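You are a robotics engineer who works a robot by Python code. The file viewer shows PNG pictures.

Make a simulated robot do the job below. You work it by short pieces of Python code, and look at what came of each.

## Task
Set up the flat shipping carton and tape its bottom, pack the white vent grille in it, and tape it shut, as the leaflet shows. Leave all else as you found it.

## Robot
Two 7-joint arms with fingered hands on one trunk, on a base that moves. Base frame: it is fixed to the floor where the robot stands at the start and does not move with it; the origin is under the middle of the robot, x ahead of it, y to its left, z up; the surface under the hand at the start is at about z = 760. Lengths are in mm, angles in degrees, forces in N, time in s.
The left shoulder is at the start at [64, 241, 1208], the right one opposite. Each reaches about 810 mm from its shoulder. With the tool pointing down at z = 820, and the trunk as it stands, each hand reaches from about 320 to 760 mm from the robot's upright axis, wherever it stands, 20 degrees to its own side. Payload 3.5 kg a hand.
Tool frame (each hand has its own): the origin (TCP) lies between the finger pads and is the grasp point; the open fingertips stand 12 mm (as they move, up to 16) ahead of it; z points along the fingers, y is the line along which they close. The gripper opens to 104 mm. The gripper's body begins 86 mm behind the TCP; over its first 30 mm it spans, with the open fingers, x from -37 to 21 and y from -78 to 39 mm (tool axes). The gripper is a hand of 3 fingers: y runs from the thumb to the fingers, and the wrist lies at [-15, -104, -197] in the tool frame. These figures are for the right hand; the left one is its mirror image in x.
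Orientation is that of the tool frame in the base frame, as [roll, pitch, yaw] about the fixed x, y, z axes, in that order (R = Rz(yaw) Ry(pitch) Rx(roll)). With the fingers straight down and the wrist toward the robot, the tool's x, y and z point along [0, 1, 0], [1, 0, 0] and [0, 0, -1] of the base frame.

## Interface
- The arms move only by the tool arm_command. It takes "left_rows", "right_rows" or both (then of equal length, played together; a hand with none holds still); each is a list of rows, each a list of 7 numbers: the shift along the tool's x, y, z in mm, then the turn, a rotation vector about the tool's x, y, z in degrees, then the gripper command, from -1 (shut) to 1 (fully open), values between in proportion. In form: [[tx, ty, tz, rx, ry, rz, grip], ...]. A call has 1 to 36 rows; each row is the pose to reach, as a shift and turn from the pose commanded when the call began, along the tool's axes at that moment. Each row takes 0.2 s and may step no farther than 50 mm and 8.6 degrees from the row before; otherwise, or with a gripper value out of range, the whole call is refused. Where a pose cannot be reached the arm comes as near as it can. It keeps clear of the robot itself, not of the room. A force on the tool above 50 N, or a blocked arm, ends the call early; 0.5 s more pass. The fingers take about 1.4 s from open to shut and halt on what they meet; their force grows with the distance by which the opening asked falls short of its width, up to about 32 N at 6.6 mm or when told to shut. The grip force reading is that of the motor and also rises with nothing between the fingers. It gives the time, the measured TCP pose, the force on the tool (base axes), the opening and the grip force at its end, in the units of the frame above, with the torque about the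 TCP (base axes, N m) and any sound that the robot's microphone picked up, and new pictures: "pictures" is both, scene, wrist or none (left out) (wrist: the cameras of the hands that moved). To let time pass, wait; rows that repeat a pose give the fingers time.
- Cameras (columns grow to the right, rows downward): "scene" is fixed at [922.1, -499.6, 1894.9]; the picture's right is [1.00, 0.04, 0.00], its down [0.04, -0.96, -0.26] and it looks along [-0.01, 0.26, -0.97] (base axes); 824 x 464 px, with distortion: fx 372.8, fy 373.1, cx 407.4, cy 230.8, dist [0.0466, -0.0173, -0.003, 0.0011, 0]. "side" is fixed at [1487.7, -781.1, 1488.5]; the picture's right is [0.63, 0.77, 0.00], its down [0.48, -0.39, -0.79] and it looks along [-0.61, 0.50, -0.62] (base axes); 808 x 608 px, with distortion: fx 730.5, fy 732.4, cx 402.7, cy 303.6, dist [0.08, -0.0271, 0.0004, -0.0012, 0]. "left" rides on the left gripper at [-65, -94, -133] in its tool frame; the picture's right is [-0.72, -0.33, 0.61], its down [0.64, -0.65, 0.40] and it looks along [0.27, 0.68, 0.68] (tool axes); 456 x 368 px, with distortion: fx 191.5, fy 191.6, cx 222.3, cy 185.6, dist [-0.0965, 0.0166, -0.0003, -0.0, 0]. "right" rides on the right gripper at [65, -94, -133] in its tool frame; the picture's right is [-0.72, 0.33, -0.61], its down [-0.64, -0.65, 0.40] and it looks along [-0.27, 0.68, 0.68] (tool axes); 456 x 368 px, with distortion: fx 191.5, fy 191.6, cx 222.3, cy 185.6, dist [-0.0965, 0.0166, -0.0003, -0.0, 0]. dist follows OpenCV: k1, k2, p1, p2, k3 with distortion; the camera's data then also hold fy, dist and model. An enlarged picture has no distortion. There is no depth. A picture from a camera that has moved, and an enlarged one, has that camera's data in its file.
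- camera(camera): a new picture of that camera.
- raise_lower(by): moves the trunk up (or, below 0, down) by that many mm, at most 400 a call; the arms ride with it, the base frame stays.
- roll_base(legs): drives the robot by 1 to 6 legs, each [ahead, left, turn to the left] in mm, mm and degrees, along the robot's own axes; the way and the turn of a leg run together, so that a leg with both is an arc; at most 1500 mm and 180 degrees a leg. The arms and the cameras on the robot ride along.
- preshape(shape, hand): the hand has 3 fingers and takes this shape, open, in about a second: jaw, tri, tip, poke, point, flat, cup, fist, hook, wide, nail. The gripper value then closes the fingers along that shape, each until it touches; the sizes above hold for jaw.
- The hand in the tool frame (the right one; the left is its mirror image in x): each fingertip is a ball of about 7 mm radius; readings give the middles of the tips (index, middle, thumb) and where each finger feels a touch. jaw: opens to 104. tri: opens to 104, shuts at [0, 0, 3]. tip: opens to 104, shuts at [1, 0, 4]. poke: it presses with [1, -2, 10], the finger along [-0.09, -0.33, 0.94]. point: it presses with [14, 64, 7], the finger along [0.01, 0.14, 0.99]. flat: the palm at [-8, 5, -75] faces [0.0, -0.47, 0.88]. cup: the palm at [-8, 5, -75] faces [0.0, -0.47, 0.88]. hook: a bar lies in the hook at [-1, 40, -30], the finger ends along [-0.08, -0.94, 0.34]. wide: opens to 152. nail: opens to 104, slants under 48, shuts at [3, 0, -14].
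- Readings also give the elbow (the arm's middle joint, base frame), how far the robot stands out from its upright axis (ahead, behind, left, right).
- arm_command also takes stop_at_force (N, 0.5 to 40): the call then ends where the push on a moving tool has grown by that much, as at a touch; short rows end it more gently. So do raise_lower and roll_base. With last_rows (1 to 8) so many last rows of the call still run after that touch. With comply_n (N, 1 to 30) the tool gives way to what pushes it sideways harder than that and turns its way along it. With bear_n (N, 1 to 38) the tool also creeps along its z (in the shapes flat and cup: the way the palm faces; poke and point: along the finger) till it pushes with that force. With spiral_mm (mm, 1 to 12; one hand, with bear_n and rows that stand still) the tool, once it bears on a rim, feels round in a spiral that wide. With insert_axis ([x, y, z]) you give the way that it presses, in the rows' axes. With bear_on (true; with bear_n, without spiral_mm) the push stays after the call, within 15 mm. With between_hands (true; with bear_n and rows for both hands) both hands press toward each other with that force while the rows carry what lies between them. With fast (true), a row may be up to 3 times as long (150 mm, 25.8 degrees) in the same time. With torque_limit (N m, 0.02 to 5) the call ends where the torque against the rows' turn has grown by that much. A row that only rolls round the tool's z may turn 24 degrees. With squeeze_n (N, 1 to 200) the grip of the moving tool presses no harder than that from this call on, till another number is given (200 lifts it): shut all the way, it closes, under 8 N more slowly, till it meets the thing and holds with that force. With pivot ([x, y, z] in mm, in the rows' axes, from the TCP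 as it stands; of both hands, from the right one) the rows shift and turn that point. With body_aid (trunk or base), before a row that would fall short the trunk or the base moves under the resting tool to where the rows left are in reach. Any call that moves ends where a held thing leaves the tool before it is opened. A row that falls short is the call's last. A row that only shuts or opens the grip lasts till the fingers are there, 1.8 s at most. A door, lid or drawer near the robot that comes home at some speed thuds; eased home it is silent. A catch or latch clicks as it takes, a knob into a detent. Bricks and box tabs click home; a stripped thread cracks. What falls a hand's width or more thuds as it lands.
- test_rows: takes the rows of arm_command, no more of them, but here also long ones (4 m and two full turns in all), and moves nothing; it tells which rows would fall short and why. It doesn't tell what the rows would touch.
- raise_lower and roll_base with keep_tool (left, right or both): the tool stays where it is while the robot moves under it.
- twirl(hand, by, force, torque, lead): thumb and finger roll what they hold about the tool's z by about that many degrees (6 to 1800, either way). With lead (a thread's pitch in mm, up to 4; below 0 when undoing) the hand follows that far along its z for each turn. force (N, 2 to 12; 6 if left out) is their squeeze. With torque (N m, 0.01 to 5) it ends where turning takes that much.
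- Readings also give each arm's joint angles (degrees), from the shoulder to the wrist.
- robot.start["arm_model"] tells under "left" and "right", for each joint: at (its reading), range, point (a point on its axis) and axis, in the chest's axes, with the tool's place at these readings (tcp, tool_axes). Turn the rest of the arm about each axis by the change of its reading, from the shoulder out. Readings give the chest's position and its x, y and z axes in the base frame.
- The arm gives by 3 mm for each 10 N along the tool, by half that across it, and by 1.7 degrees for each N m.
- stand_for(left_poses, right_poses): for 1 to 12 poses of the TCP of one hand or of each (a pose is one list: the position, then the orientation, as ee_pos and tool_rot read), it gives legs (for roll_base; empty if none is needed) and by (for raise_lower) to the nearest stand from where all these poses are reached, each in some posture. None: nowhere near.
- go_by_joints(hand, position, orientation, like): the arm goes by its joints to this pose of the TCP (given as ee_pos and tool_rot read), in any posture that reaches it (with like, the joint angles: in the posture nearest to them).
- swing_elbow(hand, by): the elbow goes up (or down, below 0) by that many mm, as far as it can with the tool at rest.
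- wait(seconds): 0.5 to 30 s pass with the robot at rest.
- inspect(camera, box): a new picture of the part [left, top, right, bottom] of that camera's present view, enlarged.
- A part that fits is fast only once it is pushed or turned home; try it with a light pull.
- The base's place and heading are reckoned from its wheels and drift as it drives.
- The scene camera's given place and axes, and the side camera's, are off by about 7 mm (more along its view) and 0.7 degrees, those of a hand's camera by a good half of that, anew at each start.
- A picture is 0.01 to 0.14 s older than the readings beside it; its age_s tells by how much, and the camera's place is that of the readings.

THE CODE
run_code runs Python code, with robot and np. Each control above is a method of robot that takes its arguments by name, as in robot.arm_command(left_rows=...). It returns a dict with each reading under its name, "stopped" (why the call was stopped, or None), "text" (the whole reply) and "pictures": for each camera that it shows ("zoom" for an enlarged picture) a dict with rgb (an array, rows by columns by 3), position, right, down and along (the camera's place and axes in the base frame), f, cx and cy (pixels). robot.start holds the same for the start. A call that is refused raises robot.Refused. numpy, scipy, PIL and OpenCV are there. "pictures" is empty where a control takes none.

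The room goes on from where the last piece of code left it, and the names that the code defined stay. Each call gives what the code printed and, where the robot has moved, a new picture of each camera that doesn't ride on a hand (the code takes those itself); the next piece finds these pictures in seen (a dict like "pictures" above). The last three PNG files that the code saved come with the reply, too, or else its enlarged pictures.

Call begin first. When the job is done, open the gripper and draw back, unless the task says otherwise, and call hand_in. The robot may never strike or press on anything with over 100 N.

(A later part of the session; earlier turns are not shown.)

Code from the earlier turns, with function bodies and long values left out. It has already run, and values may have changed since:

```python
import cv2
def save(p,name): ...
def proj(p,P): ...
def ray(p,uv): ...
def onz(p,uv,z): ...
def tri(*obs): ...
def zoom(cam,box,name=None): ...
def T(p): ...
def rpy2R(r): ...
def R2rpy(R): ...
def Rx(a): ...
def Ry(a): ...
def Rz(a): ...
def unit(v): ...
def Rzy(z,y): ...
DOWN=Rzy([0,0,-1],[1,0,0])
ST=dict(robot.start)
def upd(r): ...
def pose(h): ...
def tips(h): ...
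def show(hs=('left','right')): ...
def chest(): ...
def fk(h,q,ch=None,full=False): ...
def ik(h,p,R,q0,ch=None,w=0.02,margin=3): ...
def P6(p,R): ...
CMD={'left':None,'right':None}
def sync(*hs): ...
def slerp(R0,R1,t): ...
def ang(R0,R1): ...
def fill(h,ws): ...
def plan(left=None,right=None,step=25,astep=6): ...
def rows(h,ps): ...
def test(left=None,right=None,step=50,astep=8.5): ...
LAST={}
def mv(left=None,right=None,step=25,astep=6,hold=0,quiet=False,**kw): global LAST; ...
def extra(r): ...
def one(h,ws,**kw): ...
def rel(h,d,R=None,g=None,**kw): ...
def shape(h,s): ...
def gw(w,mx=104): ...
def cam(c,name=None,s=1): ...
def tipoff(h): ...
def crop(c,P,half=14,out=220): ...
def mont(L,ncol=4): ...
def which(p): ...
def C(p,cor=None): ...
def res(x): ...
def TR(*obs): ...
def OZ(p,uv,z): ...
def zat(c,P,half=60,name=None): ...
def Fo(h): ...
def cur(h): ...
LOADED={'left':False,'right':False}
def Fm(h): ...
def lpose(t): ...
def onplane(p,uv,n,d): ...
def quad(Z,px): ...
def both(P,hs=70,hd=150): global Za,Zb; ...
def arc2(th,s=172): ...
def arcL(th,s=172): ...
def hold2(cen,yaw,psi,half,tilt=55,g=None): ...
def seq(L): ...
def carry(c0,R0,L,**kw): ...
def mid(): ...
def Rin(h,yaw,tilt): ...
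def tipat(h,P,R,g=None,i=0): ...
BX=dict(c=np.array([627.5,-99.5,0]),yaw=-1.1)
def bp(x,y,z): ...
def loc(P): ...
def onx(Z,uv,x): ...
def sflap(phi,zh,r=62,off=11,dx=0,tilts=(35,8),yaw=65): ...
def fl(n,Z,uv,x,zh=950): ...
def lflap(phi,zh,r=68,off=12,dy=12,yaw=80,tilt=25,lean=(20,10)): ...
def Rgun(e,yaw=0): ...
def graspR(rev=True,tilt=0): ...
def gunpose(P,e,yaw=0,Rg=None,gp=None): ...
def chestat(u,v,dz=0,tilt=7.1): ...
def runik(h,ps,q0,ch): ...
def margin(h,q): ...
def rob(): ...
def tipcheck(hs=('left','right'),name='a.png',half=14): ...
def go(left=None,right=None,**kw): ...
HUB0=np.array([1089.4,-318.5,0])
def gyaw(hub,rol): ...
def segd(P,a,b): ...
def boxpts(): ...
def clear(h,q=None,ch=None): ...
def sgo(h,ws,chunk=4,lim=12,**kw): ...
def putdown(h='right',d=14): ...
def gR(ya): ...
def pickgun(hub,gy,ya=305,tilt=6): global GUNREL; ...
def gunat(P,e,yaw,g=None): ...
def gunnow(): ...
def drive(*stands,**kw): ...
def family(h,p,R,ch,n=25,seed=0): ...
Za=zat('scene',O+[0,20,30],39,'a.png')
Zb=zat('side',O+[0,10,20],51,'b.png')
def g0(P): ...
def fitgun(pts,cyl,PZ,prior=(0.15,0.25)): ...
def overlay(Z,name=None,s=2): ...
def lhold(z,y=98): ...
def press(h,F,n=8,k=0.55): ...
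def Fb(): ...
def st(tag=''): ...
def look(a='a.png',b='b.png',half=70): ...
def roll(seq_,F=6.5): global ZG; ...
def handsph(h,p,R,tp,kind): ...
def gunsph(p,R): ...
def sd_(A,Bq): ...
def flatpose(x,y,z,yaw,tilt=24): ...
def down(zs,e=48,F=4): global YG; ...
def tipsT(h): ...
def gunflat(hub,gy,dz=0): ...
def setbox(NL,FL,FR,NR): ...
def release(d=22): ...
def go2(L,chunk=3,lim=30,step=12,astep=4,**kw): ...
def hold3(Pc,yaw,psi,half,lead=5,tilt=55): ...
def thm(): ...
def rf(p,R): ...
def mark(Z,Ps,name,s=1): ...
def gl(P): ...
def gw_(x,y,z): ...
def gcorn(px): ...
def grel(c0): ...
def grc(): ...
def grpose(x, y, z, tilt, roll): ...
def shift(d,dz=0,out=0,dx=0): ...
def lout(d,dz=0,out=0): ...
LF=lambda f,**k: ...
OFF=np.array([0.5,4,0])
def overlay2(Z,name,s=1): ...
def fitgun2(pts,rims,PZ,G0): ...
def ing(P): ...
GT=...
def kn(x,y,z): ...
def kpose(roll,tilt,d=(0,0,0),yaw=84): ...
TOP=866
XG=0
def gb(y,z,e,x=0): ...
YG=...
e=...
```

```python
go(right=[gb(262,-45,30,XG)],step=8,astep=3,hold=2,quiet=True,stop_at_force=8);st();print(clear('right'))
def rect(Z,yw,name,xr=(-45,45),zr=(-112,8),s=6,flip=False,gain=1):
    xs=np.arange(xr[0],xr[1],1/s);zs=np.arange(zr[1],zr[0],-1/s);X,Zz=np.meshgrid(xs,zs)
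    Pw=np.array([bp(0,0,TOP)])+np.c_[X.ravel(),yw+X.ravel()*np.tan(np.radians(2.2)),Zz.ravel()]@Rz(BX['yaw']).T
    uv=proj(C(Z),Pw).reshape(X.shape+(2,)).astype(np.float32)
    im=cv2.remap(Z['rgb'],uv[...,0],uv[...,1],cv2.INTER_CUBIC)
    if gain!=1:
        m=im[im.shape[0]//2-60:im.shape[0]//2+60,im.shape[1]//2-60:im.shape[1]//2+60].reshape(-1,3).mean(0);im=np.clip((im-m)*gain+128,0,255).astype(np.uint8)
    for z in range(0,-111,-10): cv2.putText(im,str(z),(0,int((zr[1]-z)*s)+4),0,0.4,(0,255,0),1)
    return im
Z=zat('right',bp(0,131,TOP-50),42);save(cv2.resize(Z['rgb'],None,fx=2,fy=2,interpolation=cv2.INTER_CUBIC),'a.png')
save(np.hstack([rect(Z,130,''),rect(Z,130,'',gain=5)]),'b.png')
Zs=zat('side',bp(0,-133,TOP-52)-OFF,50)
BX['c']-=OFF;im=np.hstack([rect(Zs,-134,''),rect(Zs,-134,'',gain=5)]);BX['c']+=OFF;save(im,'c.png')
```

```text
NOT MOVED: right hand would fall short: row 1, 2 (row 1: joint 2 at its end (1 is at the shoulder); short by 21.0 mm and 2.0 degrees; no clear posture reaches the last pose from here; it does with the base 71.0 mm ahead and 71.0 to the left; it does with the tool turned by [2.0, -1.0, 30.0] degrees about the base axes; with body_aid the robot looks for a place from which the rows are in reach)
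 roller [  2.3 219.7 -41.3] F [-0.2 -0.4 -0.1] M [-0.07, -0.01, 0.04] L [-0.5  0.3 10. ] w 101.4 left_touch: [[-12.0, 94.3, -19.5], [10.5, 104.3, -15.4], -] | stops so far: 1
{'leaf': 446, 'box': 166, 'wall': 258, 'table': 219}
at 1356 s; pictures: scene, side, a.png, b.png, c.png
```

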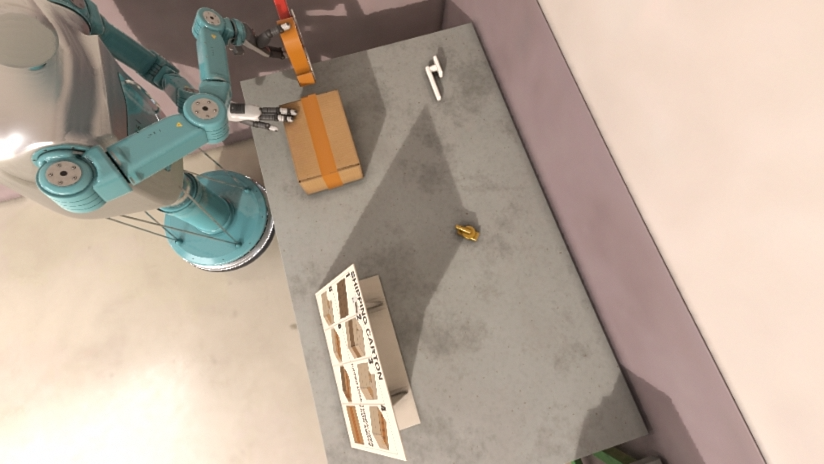

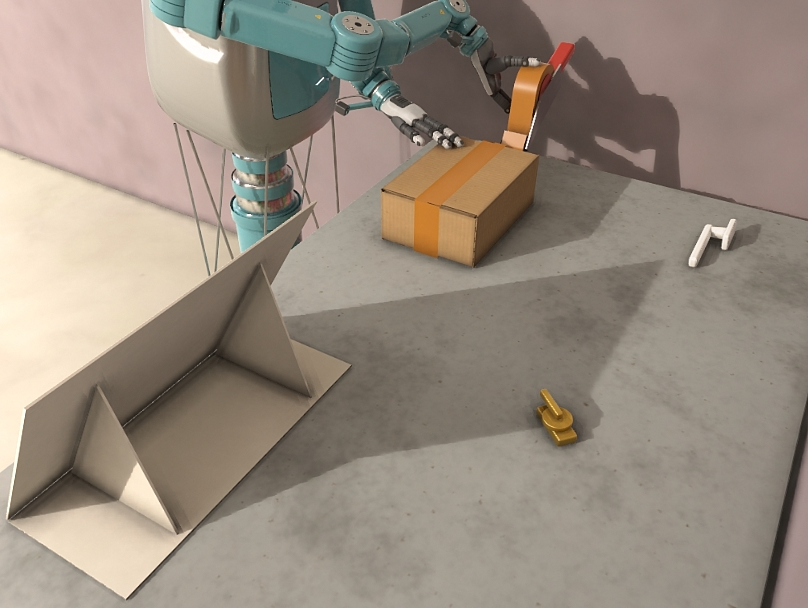

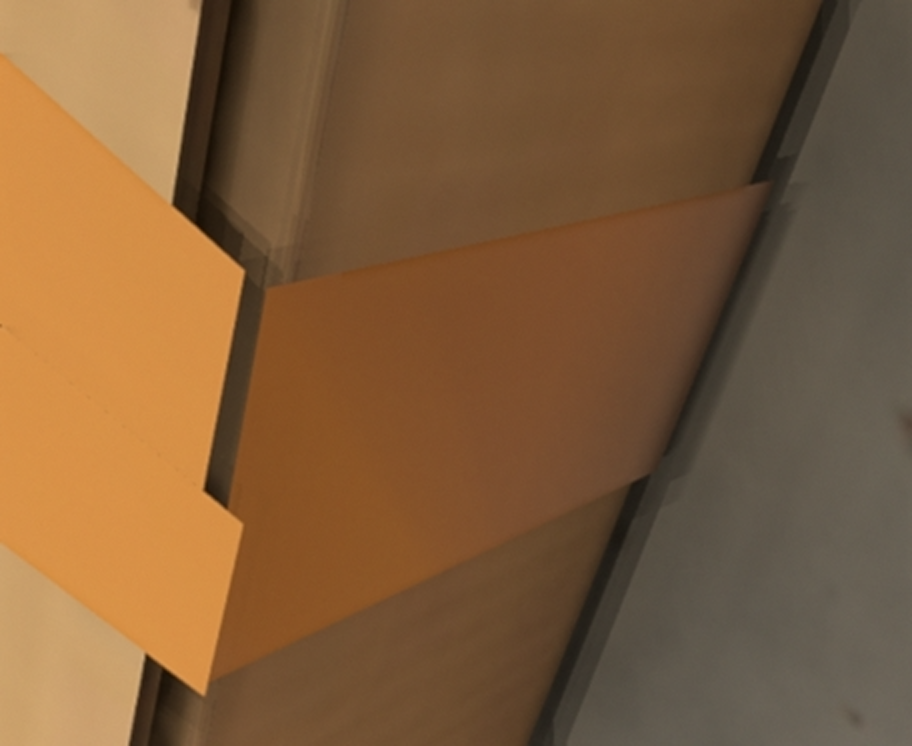

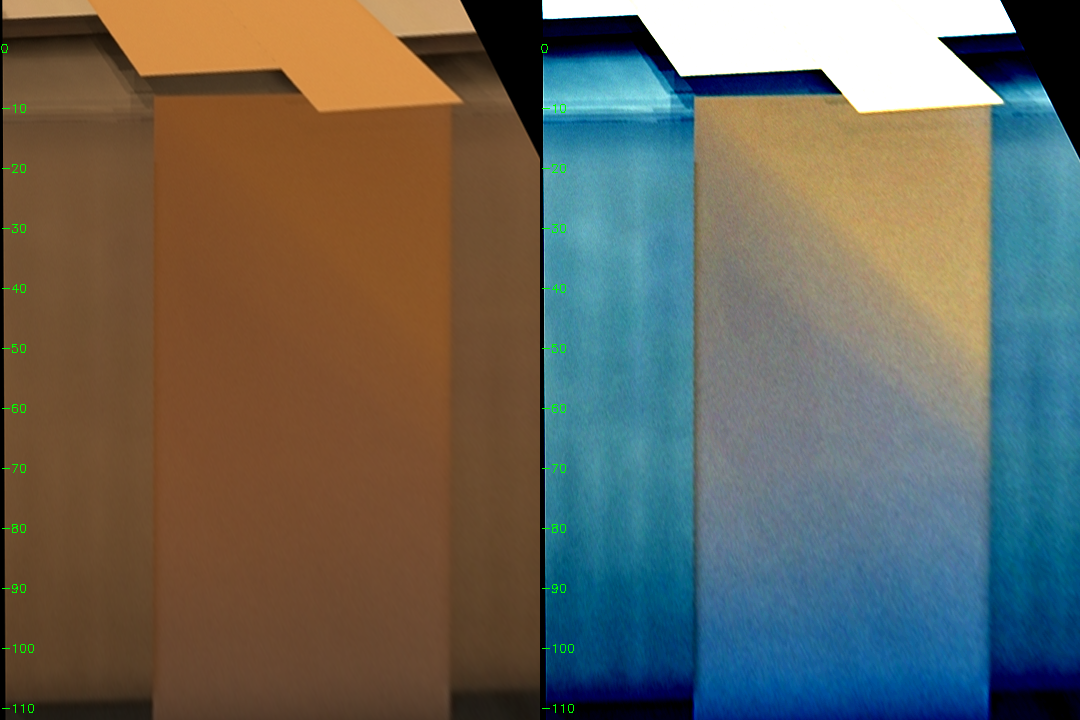

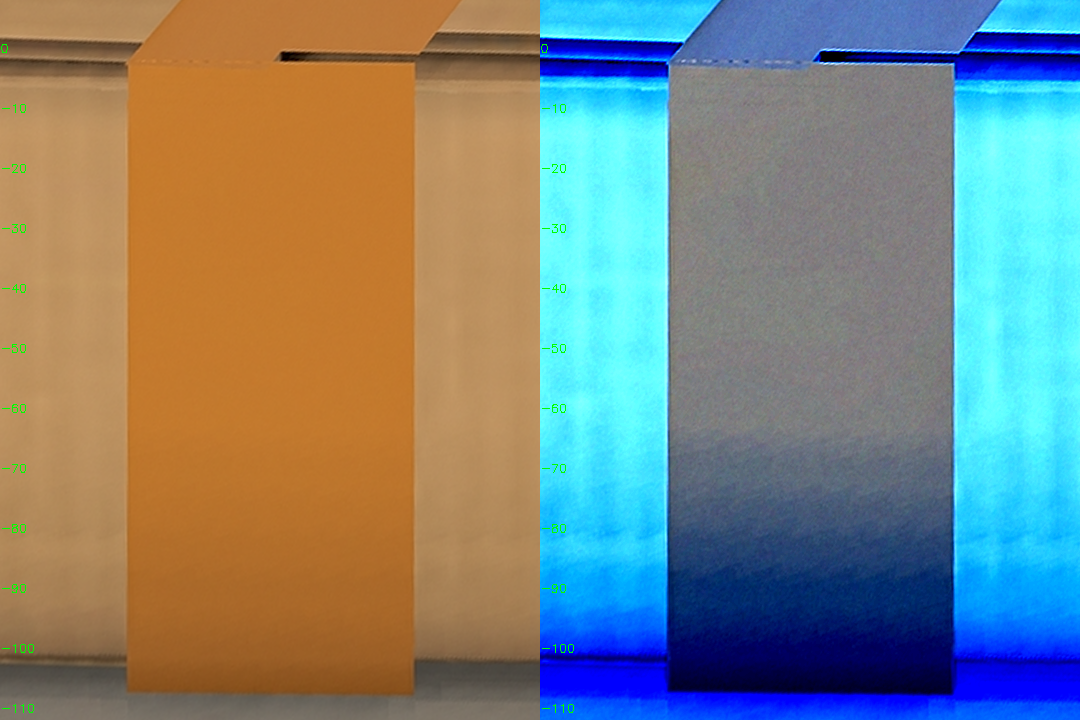

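```python
rel('left',[0,0,25],step=6,quiet=True);LOADED['left']=False;sync('left');GYAW=0.3
ok=sgo('right',[gb(205,15,42),gb(170,55,52),gb(60,65,80),gb(-100,65,98)],step=22,astep=5,chunk=3,lim=25)
if ok:
    r=upd(robot.raise_lower(by=82));sync();print(extra(r),chest()[0],clear('right'),clear('left'));show()
    A=gunflat(np.array([640,-340.]),-133,285);print(test(right=[A]).split('\n')[0])
both(bp(0,0,850),55,100)
```

```text
right p [ 621.8 -292.5 1046. ] z [1.0, 0.07, 0.05] y [-0.06, 0.95, -0.31] F [ 1.   0.3 -3.4] M [-0.06, 0.01, -0.03] w 101.4 gf 32.1 q [72, 80, -68, 125, 38, -8, -61] elb [215.0, -576.0, 1099.0]
  clear {'leaf': 238, 'box': 222, 'wall': 668, 'table': 275} stops so far: 1
stops so far: 1 [  86.2  -47.5 1212.1] {'leaf': 269, 'box': 291, 'wall': 668, 'table': 357} {'leaf': 614, 'box': 231, 'wall': 159, 'table': 999}
left p [486.4 -52.1 904.8] z [0.4, -0.08, -0.91] y [0.89, -0.19, 0.41] F [-1.1 -0.4 -0.4] M [-0.01, 0.01, 0.0] w 96.2 gf 0.1 q [22, 9, -55, 122, -25, -77, 43] elb [193.0, 219.0, 920.0]
right p [ 623.1 -291.7 1126.8] z [1.0, 0.07, 0.05] y [-0.06, 0.95, -0.3] F [-0.7 -0.2 -4.9] M [-0.05, 0.02, 0.0] w 101.4 gf 31.9 q [82, 77, -82, 119, 41, -6, -63] elb [210.0, -573.0, 1187.0]
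every row is in reach
at 1370 s; pictures: scene, side, a.png, b.png
```

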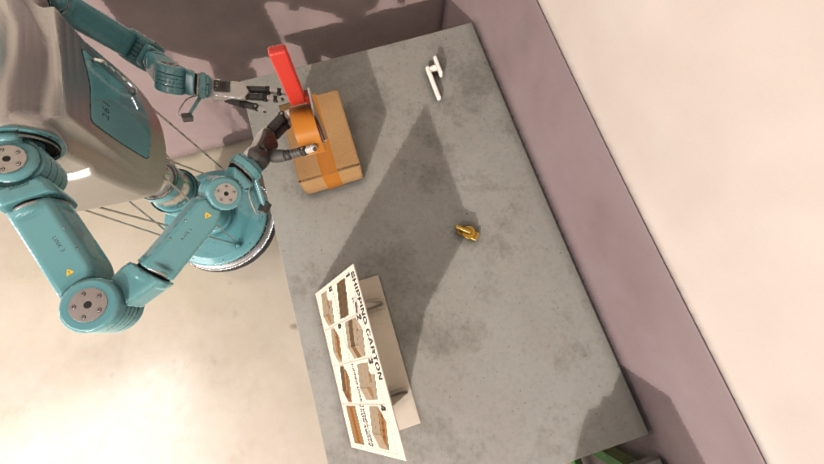

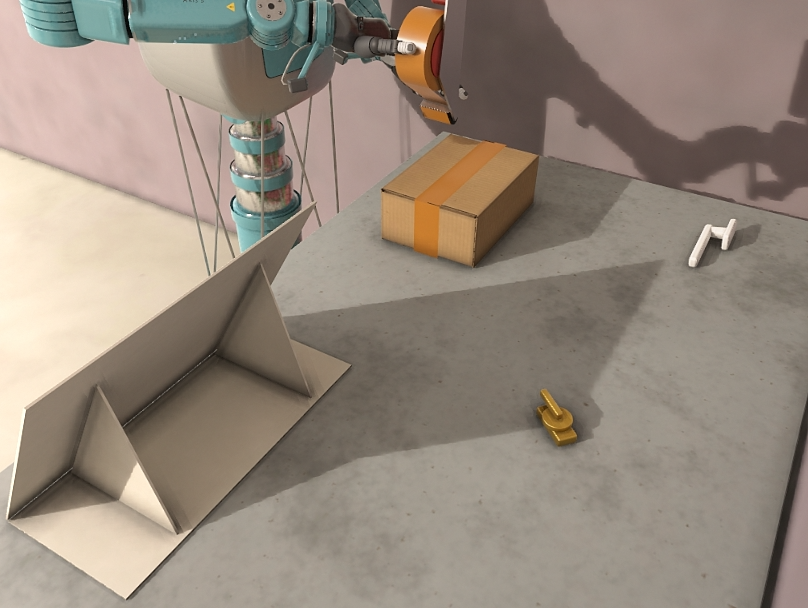

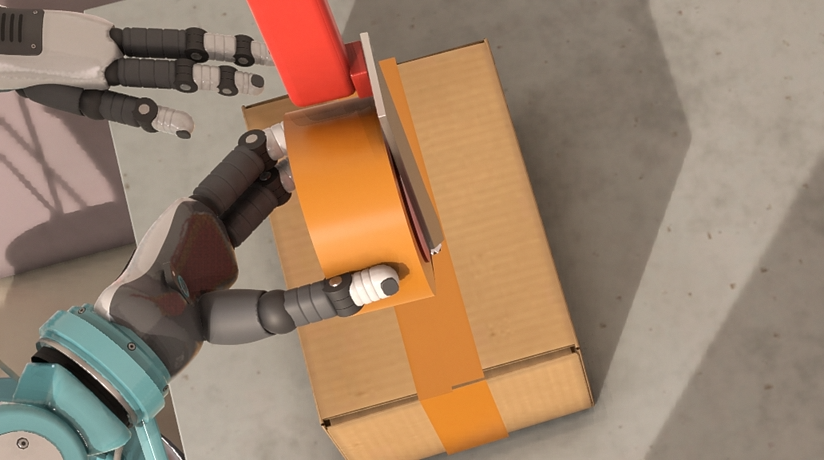

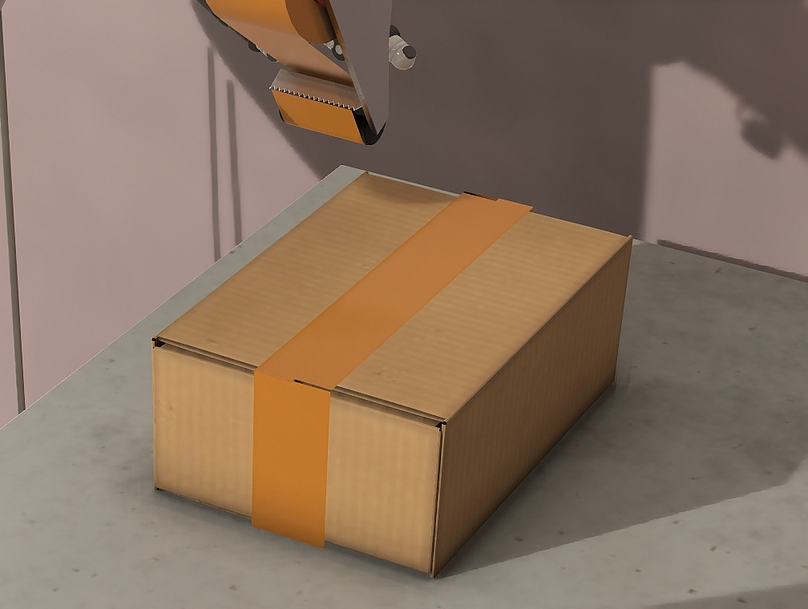

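```python
ok=sgo('right',[A],step=20,astep=5,chunk=3,lim=30)
p,R=pose('left')
ok=ok and sgo('left',[(p+[45,10,65],R)],step=15,chunk=1,lim=60)
if ok: drive((198,-179,1.3),(198,-179,29.4))
```

```text
right p [ 639.  -346.6 1078.3] z [0.08, 0.04, -1.0] y [0.3, 0.95, 0.06] F [-1.3  0.9 -4.1] M [0.02, 0.05, -0.01] w 101.5 gf 32.0 q [104, 49, -91, 61, 126, -73, -64] elb [329.0, -495.0, 1237.0]
  clear {'leaf': 235, 'box': 396, 'wall': 669, 'table': 464} stops so far: 1
left p [530.9 -40.6 968.8] z [0.39, -0.08, -0.92] y [0.9, -0.19, 0.4] F [-0.4 -0.4  0.7] M [0.01, -0.0, -0.01] w 96.2 gf 0.1 q [34, 8, -50, 121, -12, -85, 39] elb [254.0, 215.0, 948.0]
  clear {'leaf': 619, 'box': 249, 'wall': 165, 'table': 301} stops so far: 1
stops so far: 1 (array([ 198.8, -184.1]), 29.7)
left p [623.5  55.8 970.3] z [0.39, 0.12, -0.91] y [0.88, 0.26, 0.4] F [-0.3 -0.1 -0.4] M [0.02, -0.02, 0.02] w 96.2 gf 0.0 q [34, 8, -50, 121, -12, -85, 39] elb [260.0, 147.0, 952.0]
right p [ 865.5 -160.4 1078.1] z [0.05, 0.07, -1.0] y [-0.19, 0.98, 0.05] F [-0.1  0.3 -3.9] M [-0.01, 0.13, -0.03] w 101.6 gf 32.1 q [104, 49, -91, 61, 125, -73, -64] elb [664.0, -437.0, 1238.0]
{'leaf': 601, 'box': 205, 'wall': 228, 'table': 300} {'leaf': 205, 'box': 323, 'wall': 666, 'table': 416}
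at 1385 s; pictures: scene, side
```

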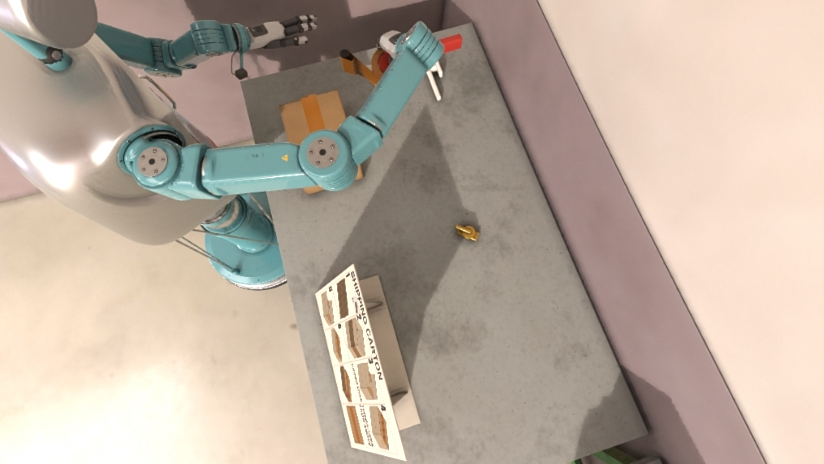

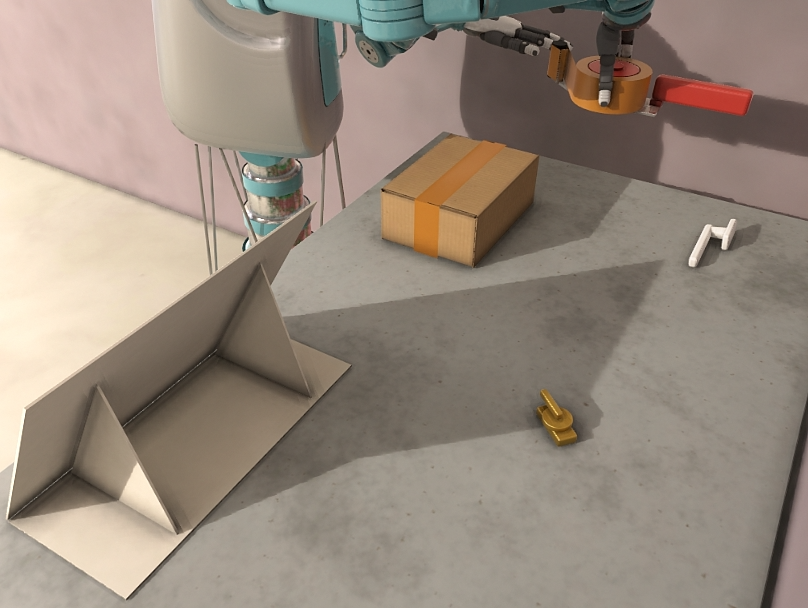

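```python
r=upd(robot.raise_lower(by=-80));sync();print(extra(r),chest()[0],clear('left'),clear('right'))
HP=np.array([895,-303.])
def TP(xy,yaw,tilt=2,z=792): return (np.r_[xy,z],Rz(yaw)@Ry(-tilt)@DOWN)
pre=[gunflat(HP,-100,120),gunflat(HP,-100,10)]
for L in ([TP(HP,64)],[TP(HP,114)],[TP(HP,60),TP(HP,8)],[TP(HP,60),TP(HP,5,12,820),TP(HUB0[:2],5,12,820),TP(HUB0[:2],5,12,795)]):
    print(test(right=pre+L).split('\n')[0])
ok=sgo('right',[gunflat(HP,-100,120),gunflat(HP,-100,18)],step=15,astep=4,chunk=2,lim=25)
if ok:
    putdown('right',26)
    p,R=pose('right');sgo('right',[(p-85*R[:,2],R)],step=12,chunk=2,lim=25)
both(np.r_[HP,800],45,85)
```

```text
stops so far: 1 [ 258.  -147.9 1133.9] {'leaf': 591, 'box': 137, 'wall': 309, 'table': 222} {'leaf': 126, 'box': 191, 'wall': 665, 'table': 253}
every row is in reach
every row is in reach
every row is in reach
every row is in reach
right p [ 898.3 -310.3  808.6] z [0.04, 0.07, -1.0] y [-0.27, 0.96, 0.06] F [-1.2  0.2 -3.9] M [-0.02, 0.06, 0.05] w 101.6 gf 32.4 q [62, 51, -34, 45, 97, -89, -95] elb [655.0, -456.0, 1023.0]
  clear {'leaf': 79, 'box': 174, 'wall': 727, 'table': 193} stops so far: 1
right p [ 898.1 -308.8  794.4] z [0.04, 0.07, -1.0] y [-0.27, 0.96, 0.06] F [ 0.1 -1.3 -2. ] M [0.07, 0.08, 0.04] w 101.6 gf 32.5 q [62, 49, -34, 42, 97, -88, -98] elb [654.0, -449.0, 1015.0]
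  STOPPED: stopped in row 13 (right hand): the force on the tool changed by as much as was asked; the commanded pose now lies on the row's line, as far along as the tool got
151.5 stops so far: 1
right p [ 894.  -314.3  875.9] z [0.05, 0.07, -1.0] y [-0.27, 0.96, 0.05] F [ 0.  -0.2  0. ] M [0.02, -0.01, -0.02] w 151.5 gf 0.1 q [65, 55, -31, 54, 98, -94, -87] elb [654.0, -474.0, 1041.0]
  clear {'leaf': 63, 'box': 200, 'wall': 727, 'table': 219} stops so far: 1
at 1406 s; pictures: scene, side, a.png, b.png
```

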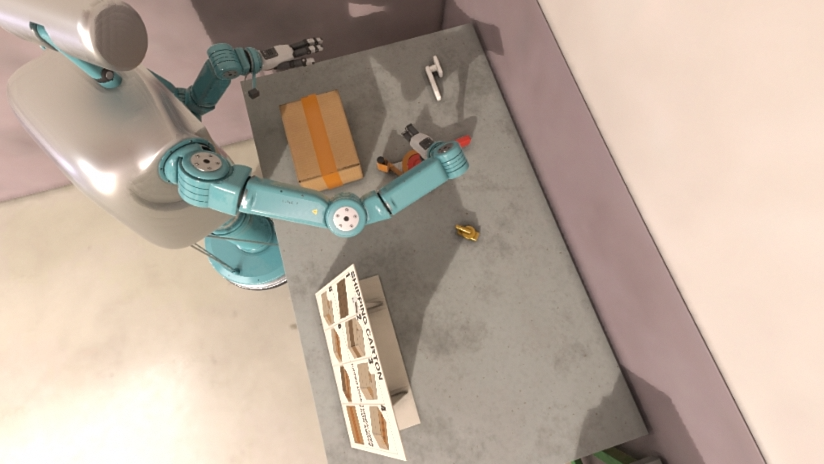

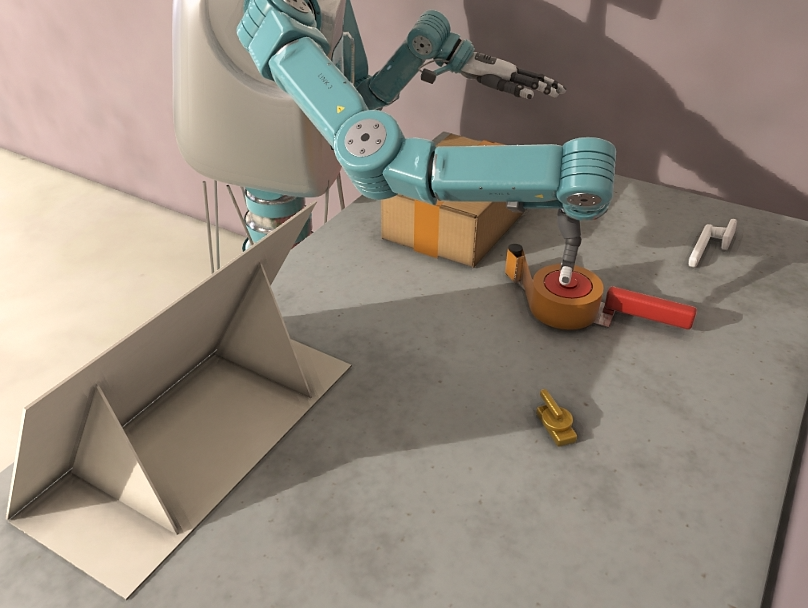

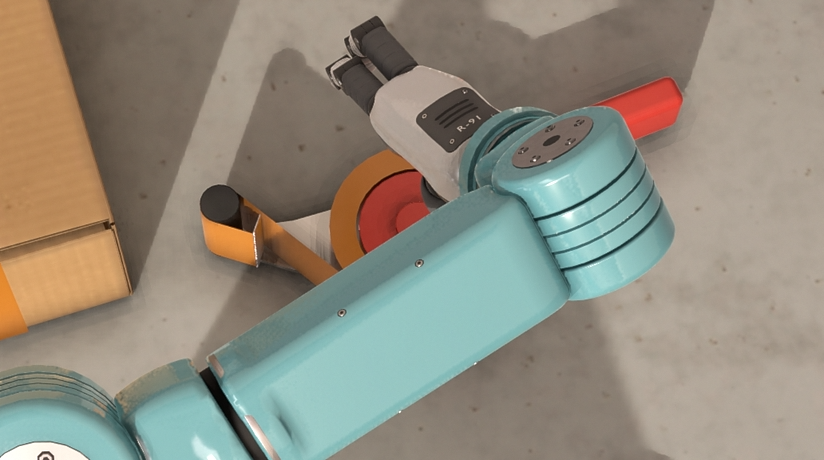

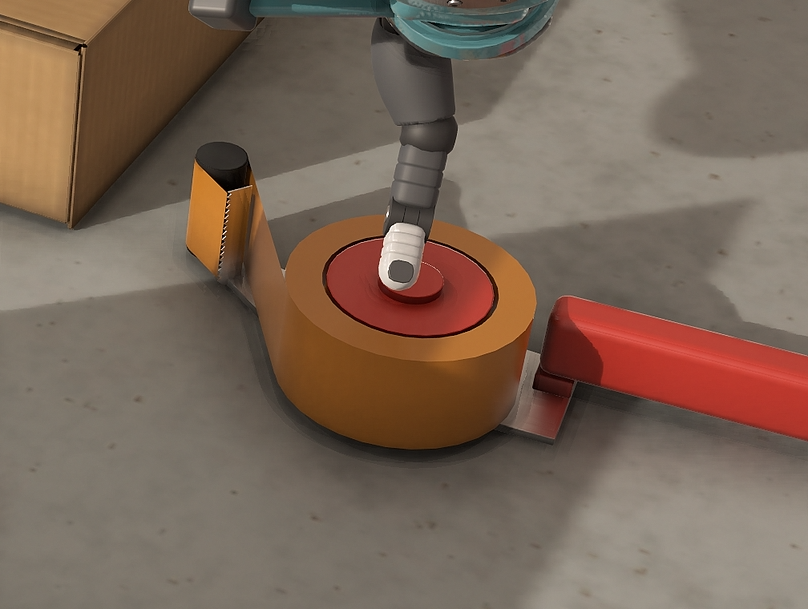

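```python
hub=OZ(Zb,(411,286),813);rol=OZ(Zb,(221,155),816.4);print(hub,rol,TR((Za,(220,204)),(Zb,(221,155))))
gy=(gyaw(hub,rol)+180)%360-180;print(gy)
def setGT(hub,gy):
    global GT
    p,R=pose('right');Rg=np.stack([Rz(gy)@[0,-1,0],Rz(gy)@[1,0,0],[0,0,1]],1)
    O=np.r_[(hub+OFF)[:2],789]-Rg@[-118,25.7,0];GT=dict(R=R.T@Rg,p=R.T@(O-p))
def turnstep(hub,gy,ya,gy2,hub2,tilt=2):
    if not pickgun(hub+OFF,gy,ya=ya,tilt=tilt): print('grip failed');return False
    setGT(hub,gy);LOADED['right']=True
    rel('right',[0,0,22],step=5,hold=3)
    if abs(Fm('right')[2]+4.1)>1.2 or not 96<ST['right_gripper_width']<110: print('hold?');return False
    return sgo('right',[gunflat(hub2,gy2,22)],step=12,astep=4,chunk=3,lim=25)
ok=turnstep(hub,gy,256,-52,HP+[5,0])
both(np.r_[HP,800],55,100)
```

```text
[ 896.1 -306.5  813. ] [ 784.3 -260.5  816.4] (array([ 784.4, -261.1,  816.7]), [0.2, 0.2])
-100.27762685877539
HALT {'leaf': 10, 'box': 219, 'wall': 727, 'table': 215} None
right p [ 895.  -309.2  870.7] z [0.02, 0.04, -1.0] y [0.29, 0.95, 0.05] F [0.4 0.8 0.5] M [-0.01, -0.02, 0.07] w 151.5 gf 0.0 q [50, 65, -28, 76, 96, -70, -48] elb [615.0, -531.0, 1038.0]
  clear {'leaf': 10, 'box': 219, 'wall': 727, 'table': 215} stops so far: 1
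grip failed
at 1409 s; pictures: scene, side, a.png, b.png
```

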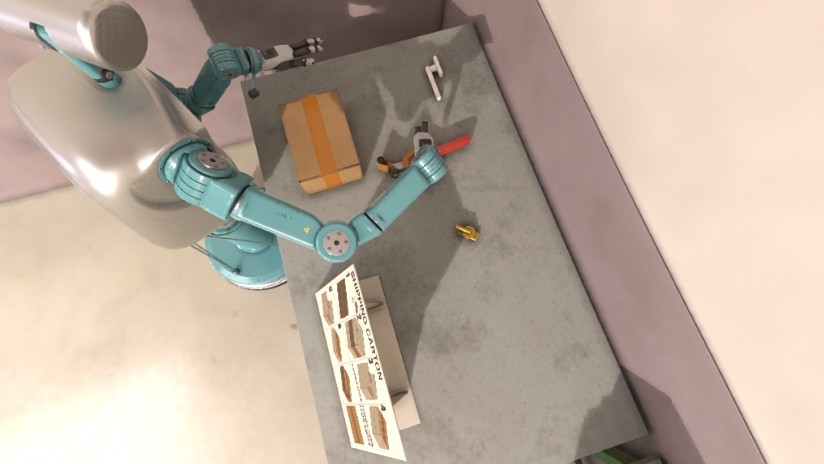

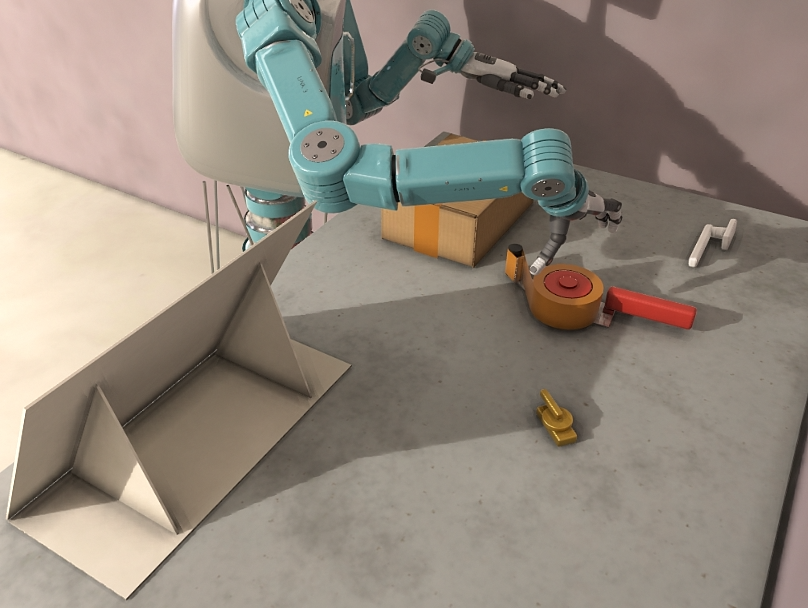

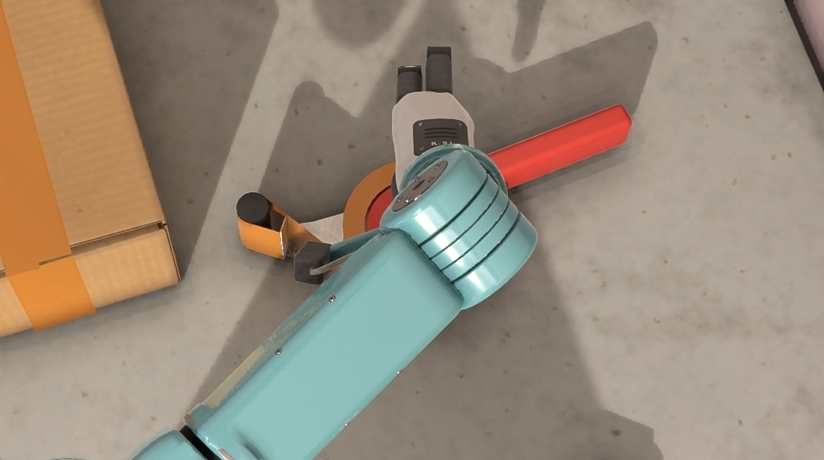

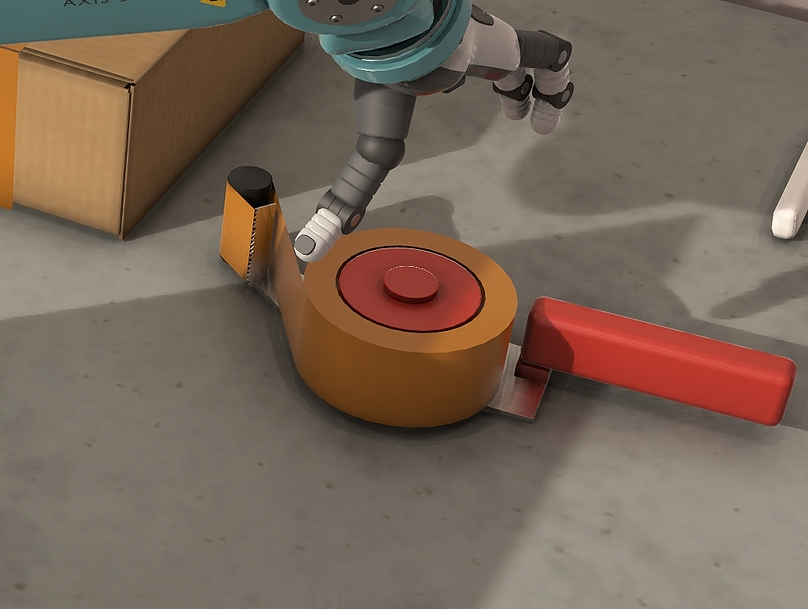

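```python
def tuck(by=-45):
    c=CMD['right'];r=upd(robot.swing_elbow(hand='right',by=by))
    if not LOADED['right']: sync('right')
    print('  tuck',T(ST['right_elbow']),clear('right'),extra(r))
tuck(-70)
def sgo2(ws,lim=45,step=12,astep=4):
    t=test(right=ws).split('\n')[0]
    if 'every' not in t: print('NOT MOVED',t);return False
    ps=plan(right=ws,step=step,astep=astep)['right'];was=LOADED['right'];LOADED['right']=True
    for q in ps:
        one('right',[q],quiet=True);c=clear('right')
        if LAST['stopped']: print('STOP',LAST['stopped']);LOADED['right']=was;return False
        if c['leaf']<lim:
            tuck(-35);c=clear('right')
        if c['leaf']<25 or c['box']<20 or c['table']<25: print('HALT',c);LOADED['right']=was;return False
    LOADED['right']=was;show('right');print('  clear',clear('right'));return True
print(OZ(zat('scene',[639,-597,1027],25,'a.png'),(412,230),1027))
```

```text
tuck [ 616.7 -472.6  966.2] {'leaf': 62, 'box': 158, 'wall': 727, 'table': 147} stops so far: 1
[ 638.8 -596.3 1027. ]
at 1410 s; pictures: scene, side, a.png
```

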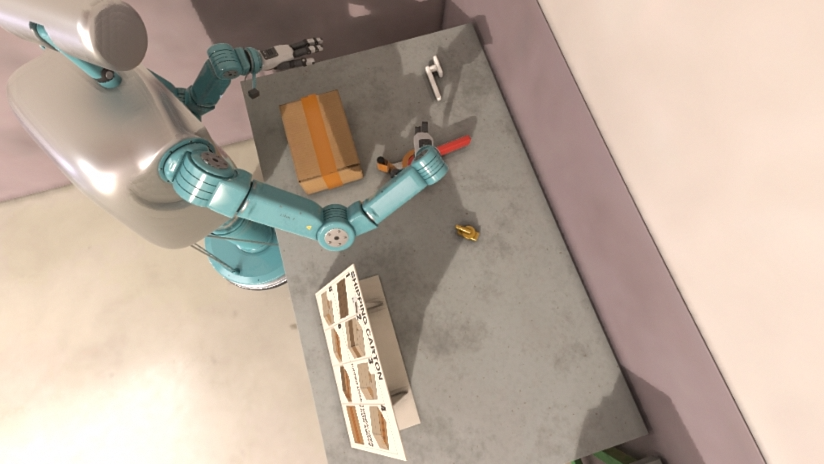

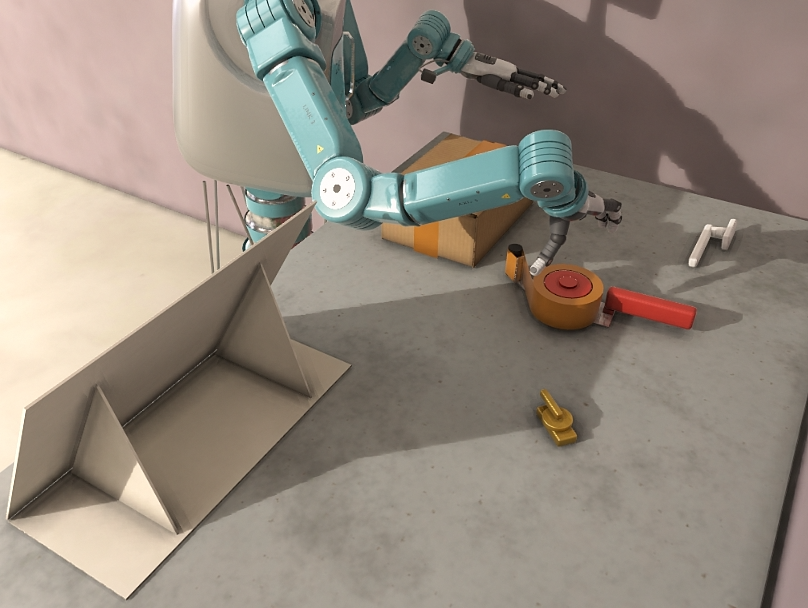

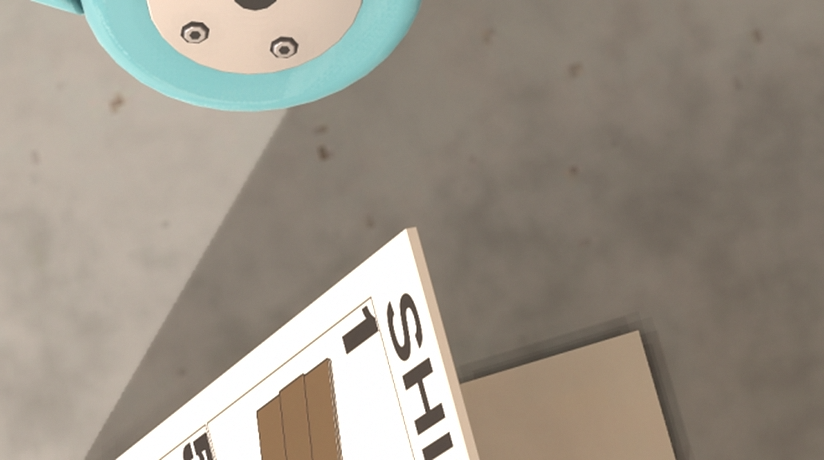

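```python
show(); print(clear('right'),clear('left'),rob())
from PIL import Image
a=robot.camera(camera='scene')['pictures']['scene'];b=robot.camera(camera='side')['pictures']['side']
Image.fromarray(a['rgb']).save('s.png');Image.fromarray(b['rgb']).save('d.png')
```

```text
left p [625.2  56.6 889.7] z [0.38, 0.12, -0.92] y [0.88, 0.26, 0.4] F [ 0.8 -0.6 -0.7] M [-0.01, -0.01, -0.04] w 96.2 gf 0.0 q [22, -6, -40, 126, -23, -82, 19] elb [248.0, 63.0, 844.0]
right p [ 894.  -308.5  871.5] z [0.02, 0.04, -1.0] y [0.29, 0.96, 0.05] F [ 0.7 -0.  -0.4] M [-0.02, -0.0, 0.02] w 151.5 gf 0.1 q [42, 46, 5, 76, 72, -90, -51] elb [617.0, -473.0, 966.0]
{'leaf': 62, 'box': 158, 'wall': 727, 'table': 147} {'leaf': 591, 'box': 136, 'wall': 309, 'table': 221} (array([ 198.8, -184.1]), 29.7)
at 1410 s; pictures: s.png, d.png
```

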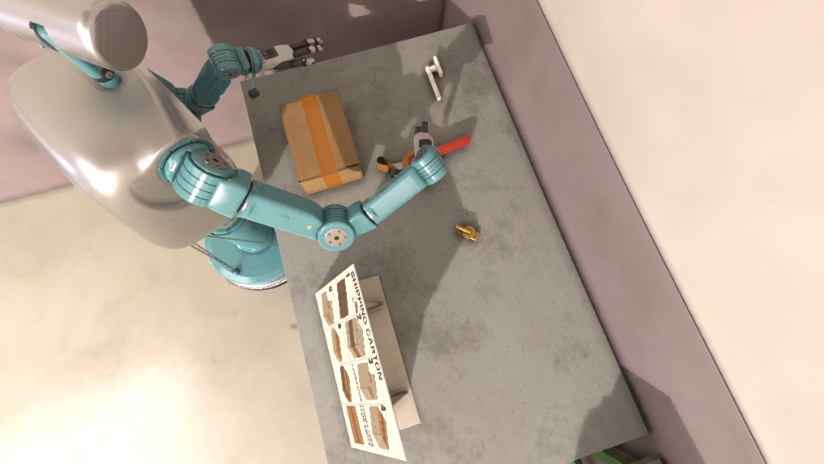

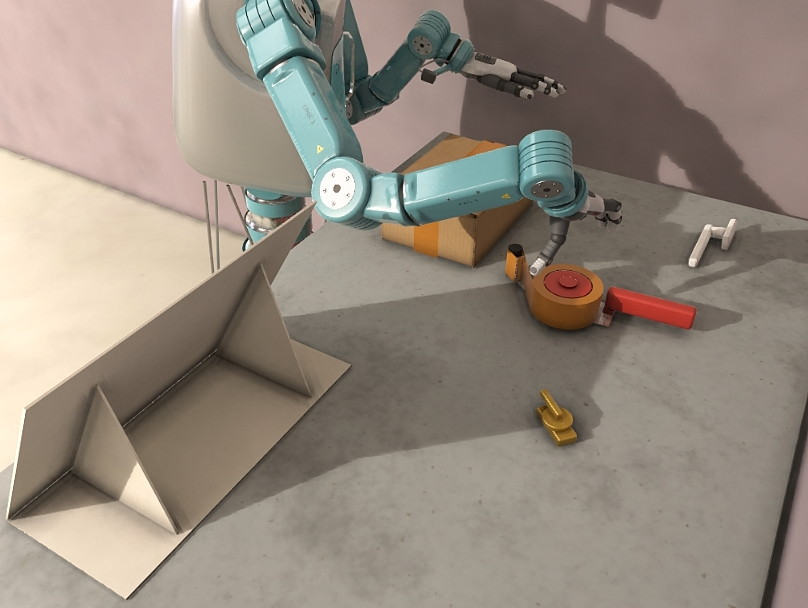

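```python
def pickgun2(hub,gy,ya=305,tilt=6):
    R=Rz(ya-90+gy)@Ry(-tilt)@DOWN;P=np.r_[hub[:2],792]-3*unit(R[:,1]*[1,1,0])
    t=test(right=[(P-75*R[:,2],R),(P,R)])
    if not t.startswith('every'): print(t);return False
    if not sgo2([(P-75*R[:,2],R)],step=12,astep=4):return False
    if not sgo2([(P-25*R[:,2],R)],step=10,astep=4):return False
    sync('right')
    go(right=(P,R),step=4,stop_at_force=4,hold=1)
    print(clear('right'))
    if LAST['stopped'] or 'touch' in extra(LAST):return False
    mv(right=(None,None,-1),hold=6);print(ST['right_fingertips'])
    return 96<ST['right_gripper_width']<110 and ST['right_grip_force']>28
ok=pickgun2(hub+OFF,gy,ya=256,tilt=2);print(ok,clear('right'))
```

```text
right p [ 894.6 -308.4  867.5] z [0.01, 0.04, -1.0] y [0.41, 0.91, 0.04] F [ 0.2  0.3 -0.3] M [-0.01, 0.0, 0.02] w 151.5 gf 0.0 q [40, 46, 6, 80, 68, -87, -42] elb [609.0, -478.0, 963.0]
  clear {'leaf': 58, 'box': 159, 'wall': 727, 'table': 140}
right p [ 897.8 -305.4  816. ] z [0.01, 0.03, -1.0] y [0.42, 0.91, 0.03] F [1.  0.1 0.4] M [-0.01, 0.03, -0.02] w 151.5 gf 0.1 q [36, 44, 5, 77, 67, -82, -47] elb [598.0, -471.0, 945.0]
  clear {'leaf': 63, 'box': 147, 'wall': 727, 'table': 124}
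   stops so far: 1
right p [ 894.  -306.1  792.9] z [0.02, 0.03, -1.0] y [0.41, 0.91, 0.04] F [-0.2  0.4  0. ] M [0.02, -0.01, 0.0] w 151.5 gf 0.1 q [34, 42, 5, 76, 67, -79, -49] elb [591.0, -470.0, 937.0]
{'leaf': 64, 'box': 143, 'wall': 727, 'table': 115}
   stops so far: 1
right p [ 893.1 -307.8  793.7] z [0.02, 0.04, -1.0] y [0.41, 0.91, 0.04] F [-0.8 -2.4  2.3] M [0.2, -0.07, -0.02] w 102.1 gf 32.0 q [34, 42, 6, 76, 67, -79, -50] elb [588.0, -474.0, 938.0]
[[5.9, 64.9, -2.9], [-10.9, 63.4, 1.9], [-0.9, -52.1, 2.5]]
True {'leaf': 63, 'box': 144, 'wall': 728, 'table': 115}
at 1421 s; pictures: scene, side
```

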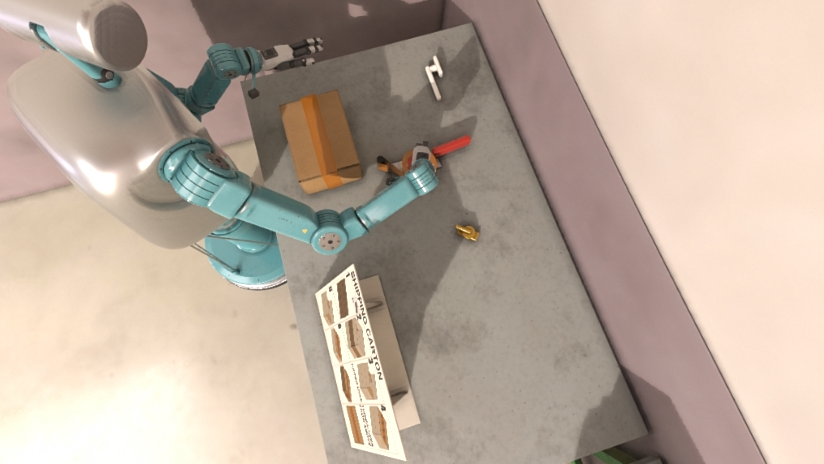

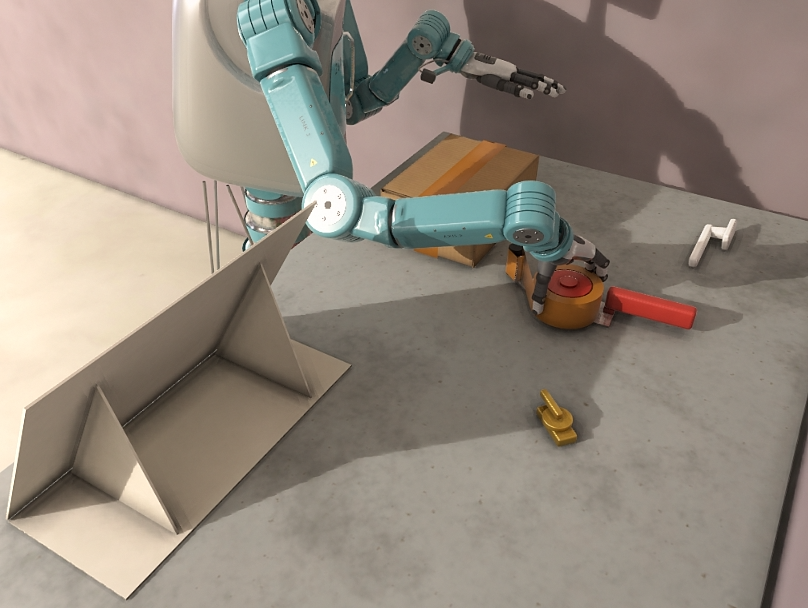

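```python
setGT(hub,gy);LOADED['right']=True
rel('right',[0,0,22],step=5,hold=3)
print(Fm('right'),ST['right_gripper_width'],clear('right'))
if abs(Fm('right')[2]+4.1)<1.4 and 96<ST['right_gripper_width']<110:
    ok=sgo2([gunflat(np.array([900,-303.]),-52,22)],step=12,astep=4);print(ok)
    rel('right',[0,0,0],hold=3);print(Fm('right'))
```

```text
stops so far: 1
right p [ 893.4 -307.1  814.8] z [0.01, 0.03, -1.0] y [0.41, 0.91, 0.03] F [-0.1 -0.2 -3.3] M [-0.04, 0.1, 0.01] w 102.0 gf 31.8 q [35, 44, 5, 78, 67, -82, -47] elb [592.0, -476.0, 950.0]
[ 0.2 -0.2 -3.7] 102.0 {'leaf': 60, 'box': 150, 'wall': 727, 'table': 122}
right p [ 900.1 -310.   815. ] z [-0.01, 0.03, -1.0] y [-0.41, 0.91, 0.04] F [ 0.   0.3 -4.2] M [-0.06, 0.0, 0.01] w 101.5 gf 31.5 q [75, 38, -17, 20, 67, -102, -112] elb [685.0, -387.0, 1050.0]
  clear {'leaf': 151, 'box': 153, 'wall': 728, 'table': 200}
True
   stops so far: 1
right p [ 901.  -310.1  815.7] z [-0.01, 0.03, -1.0] y [-0.4, 0.91, 0.04] F [ 0.6  1.  -4.8] M [-0.1, -0.04, 0.01] w 101.5 gf 31.8 q [76, 38, -17, 20, 67, -102, -112] elb [684.0, -391.0, 1046.0]
[-0.2 -0.2 -4.1]
at 1432 s; pictures: scene, side
```

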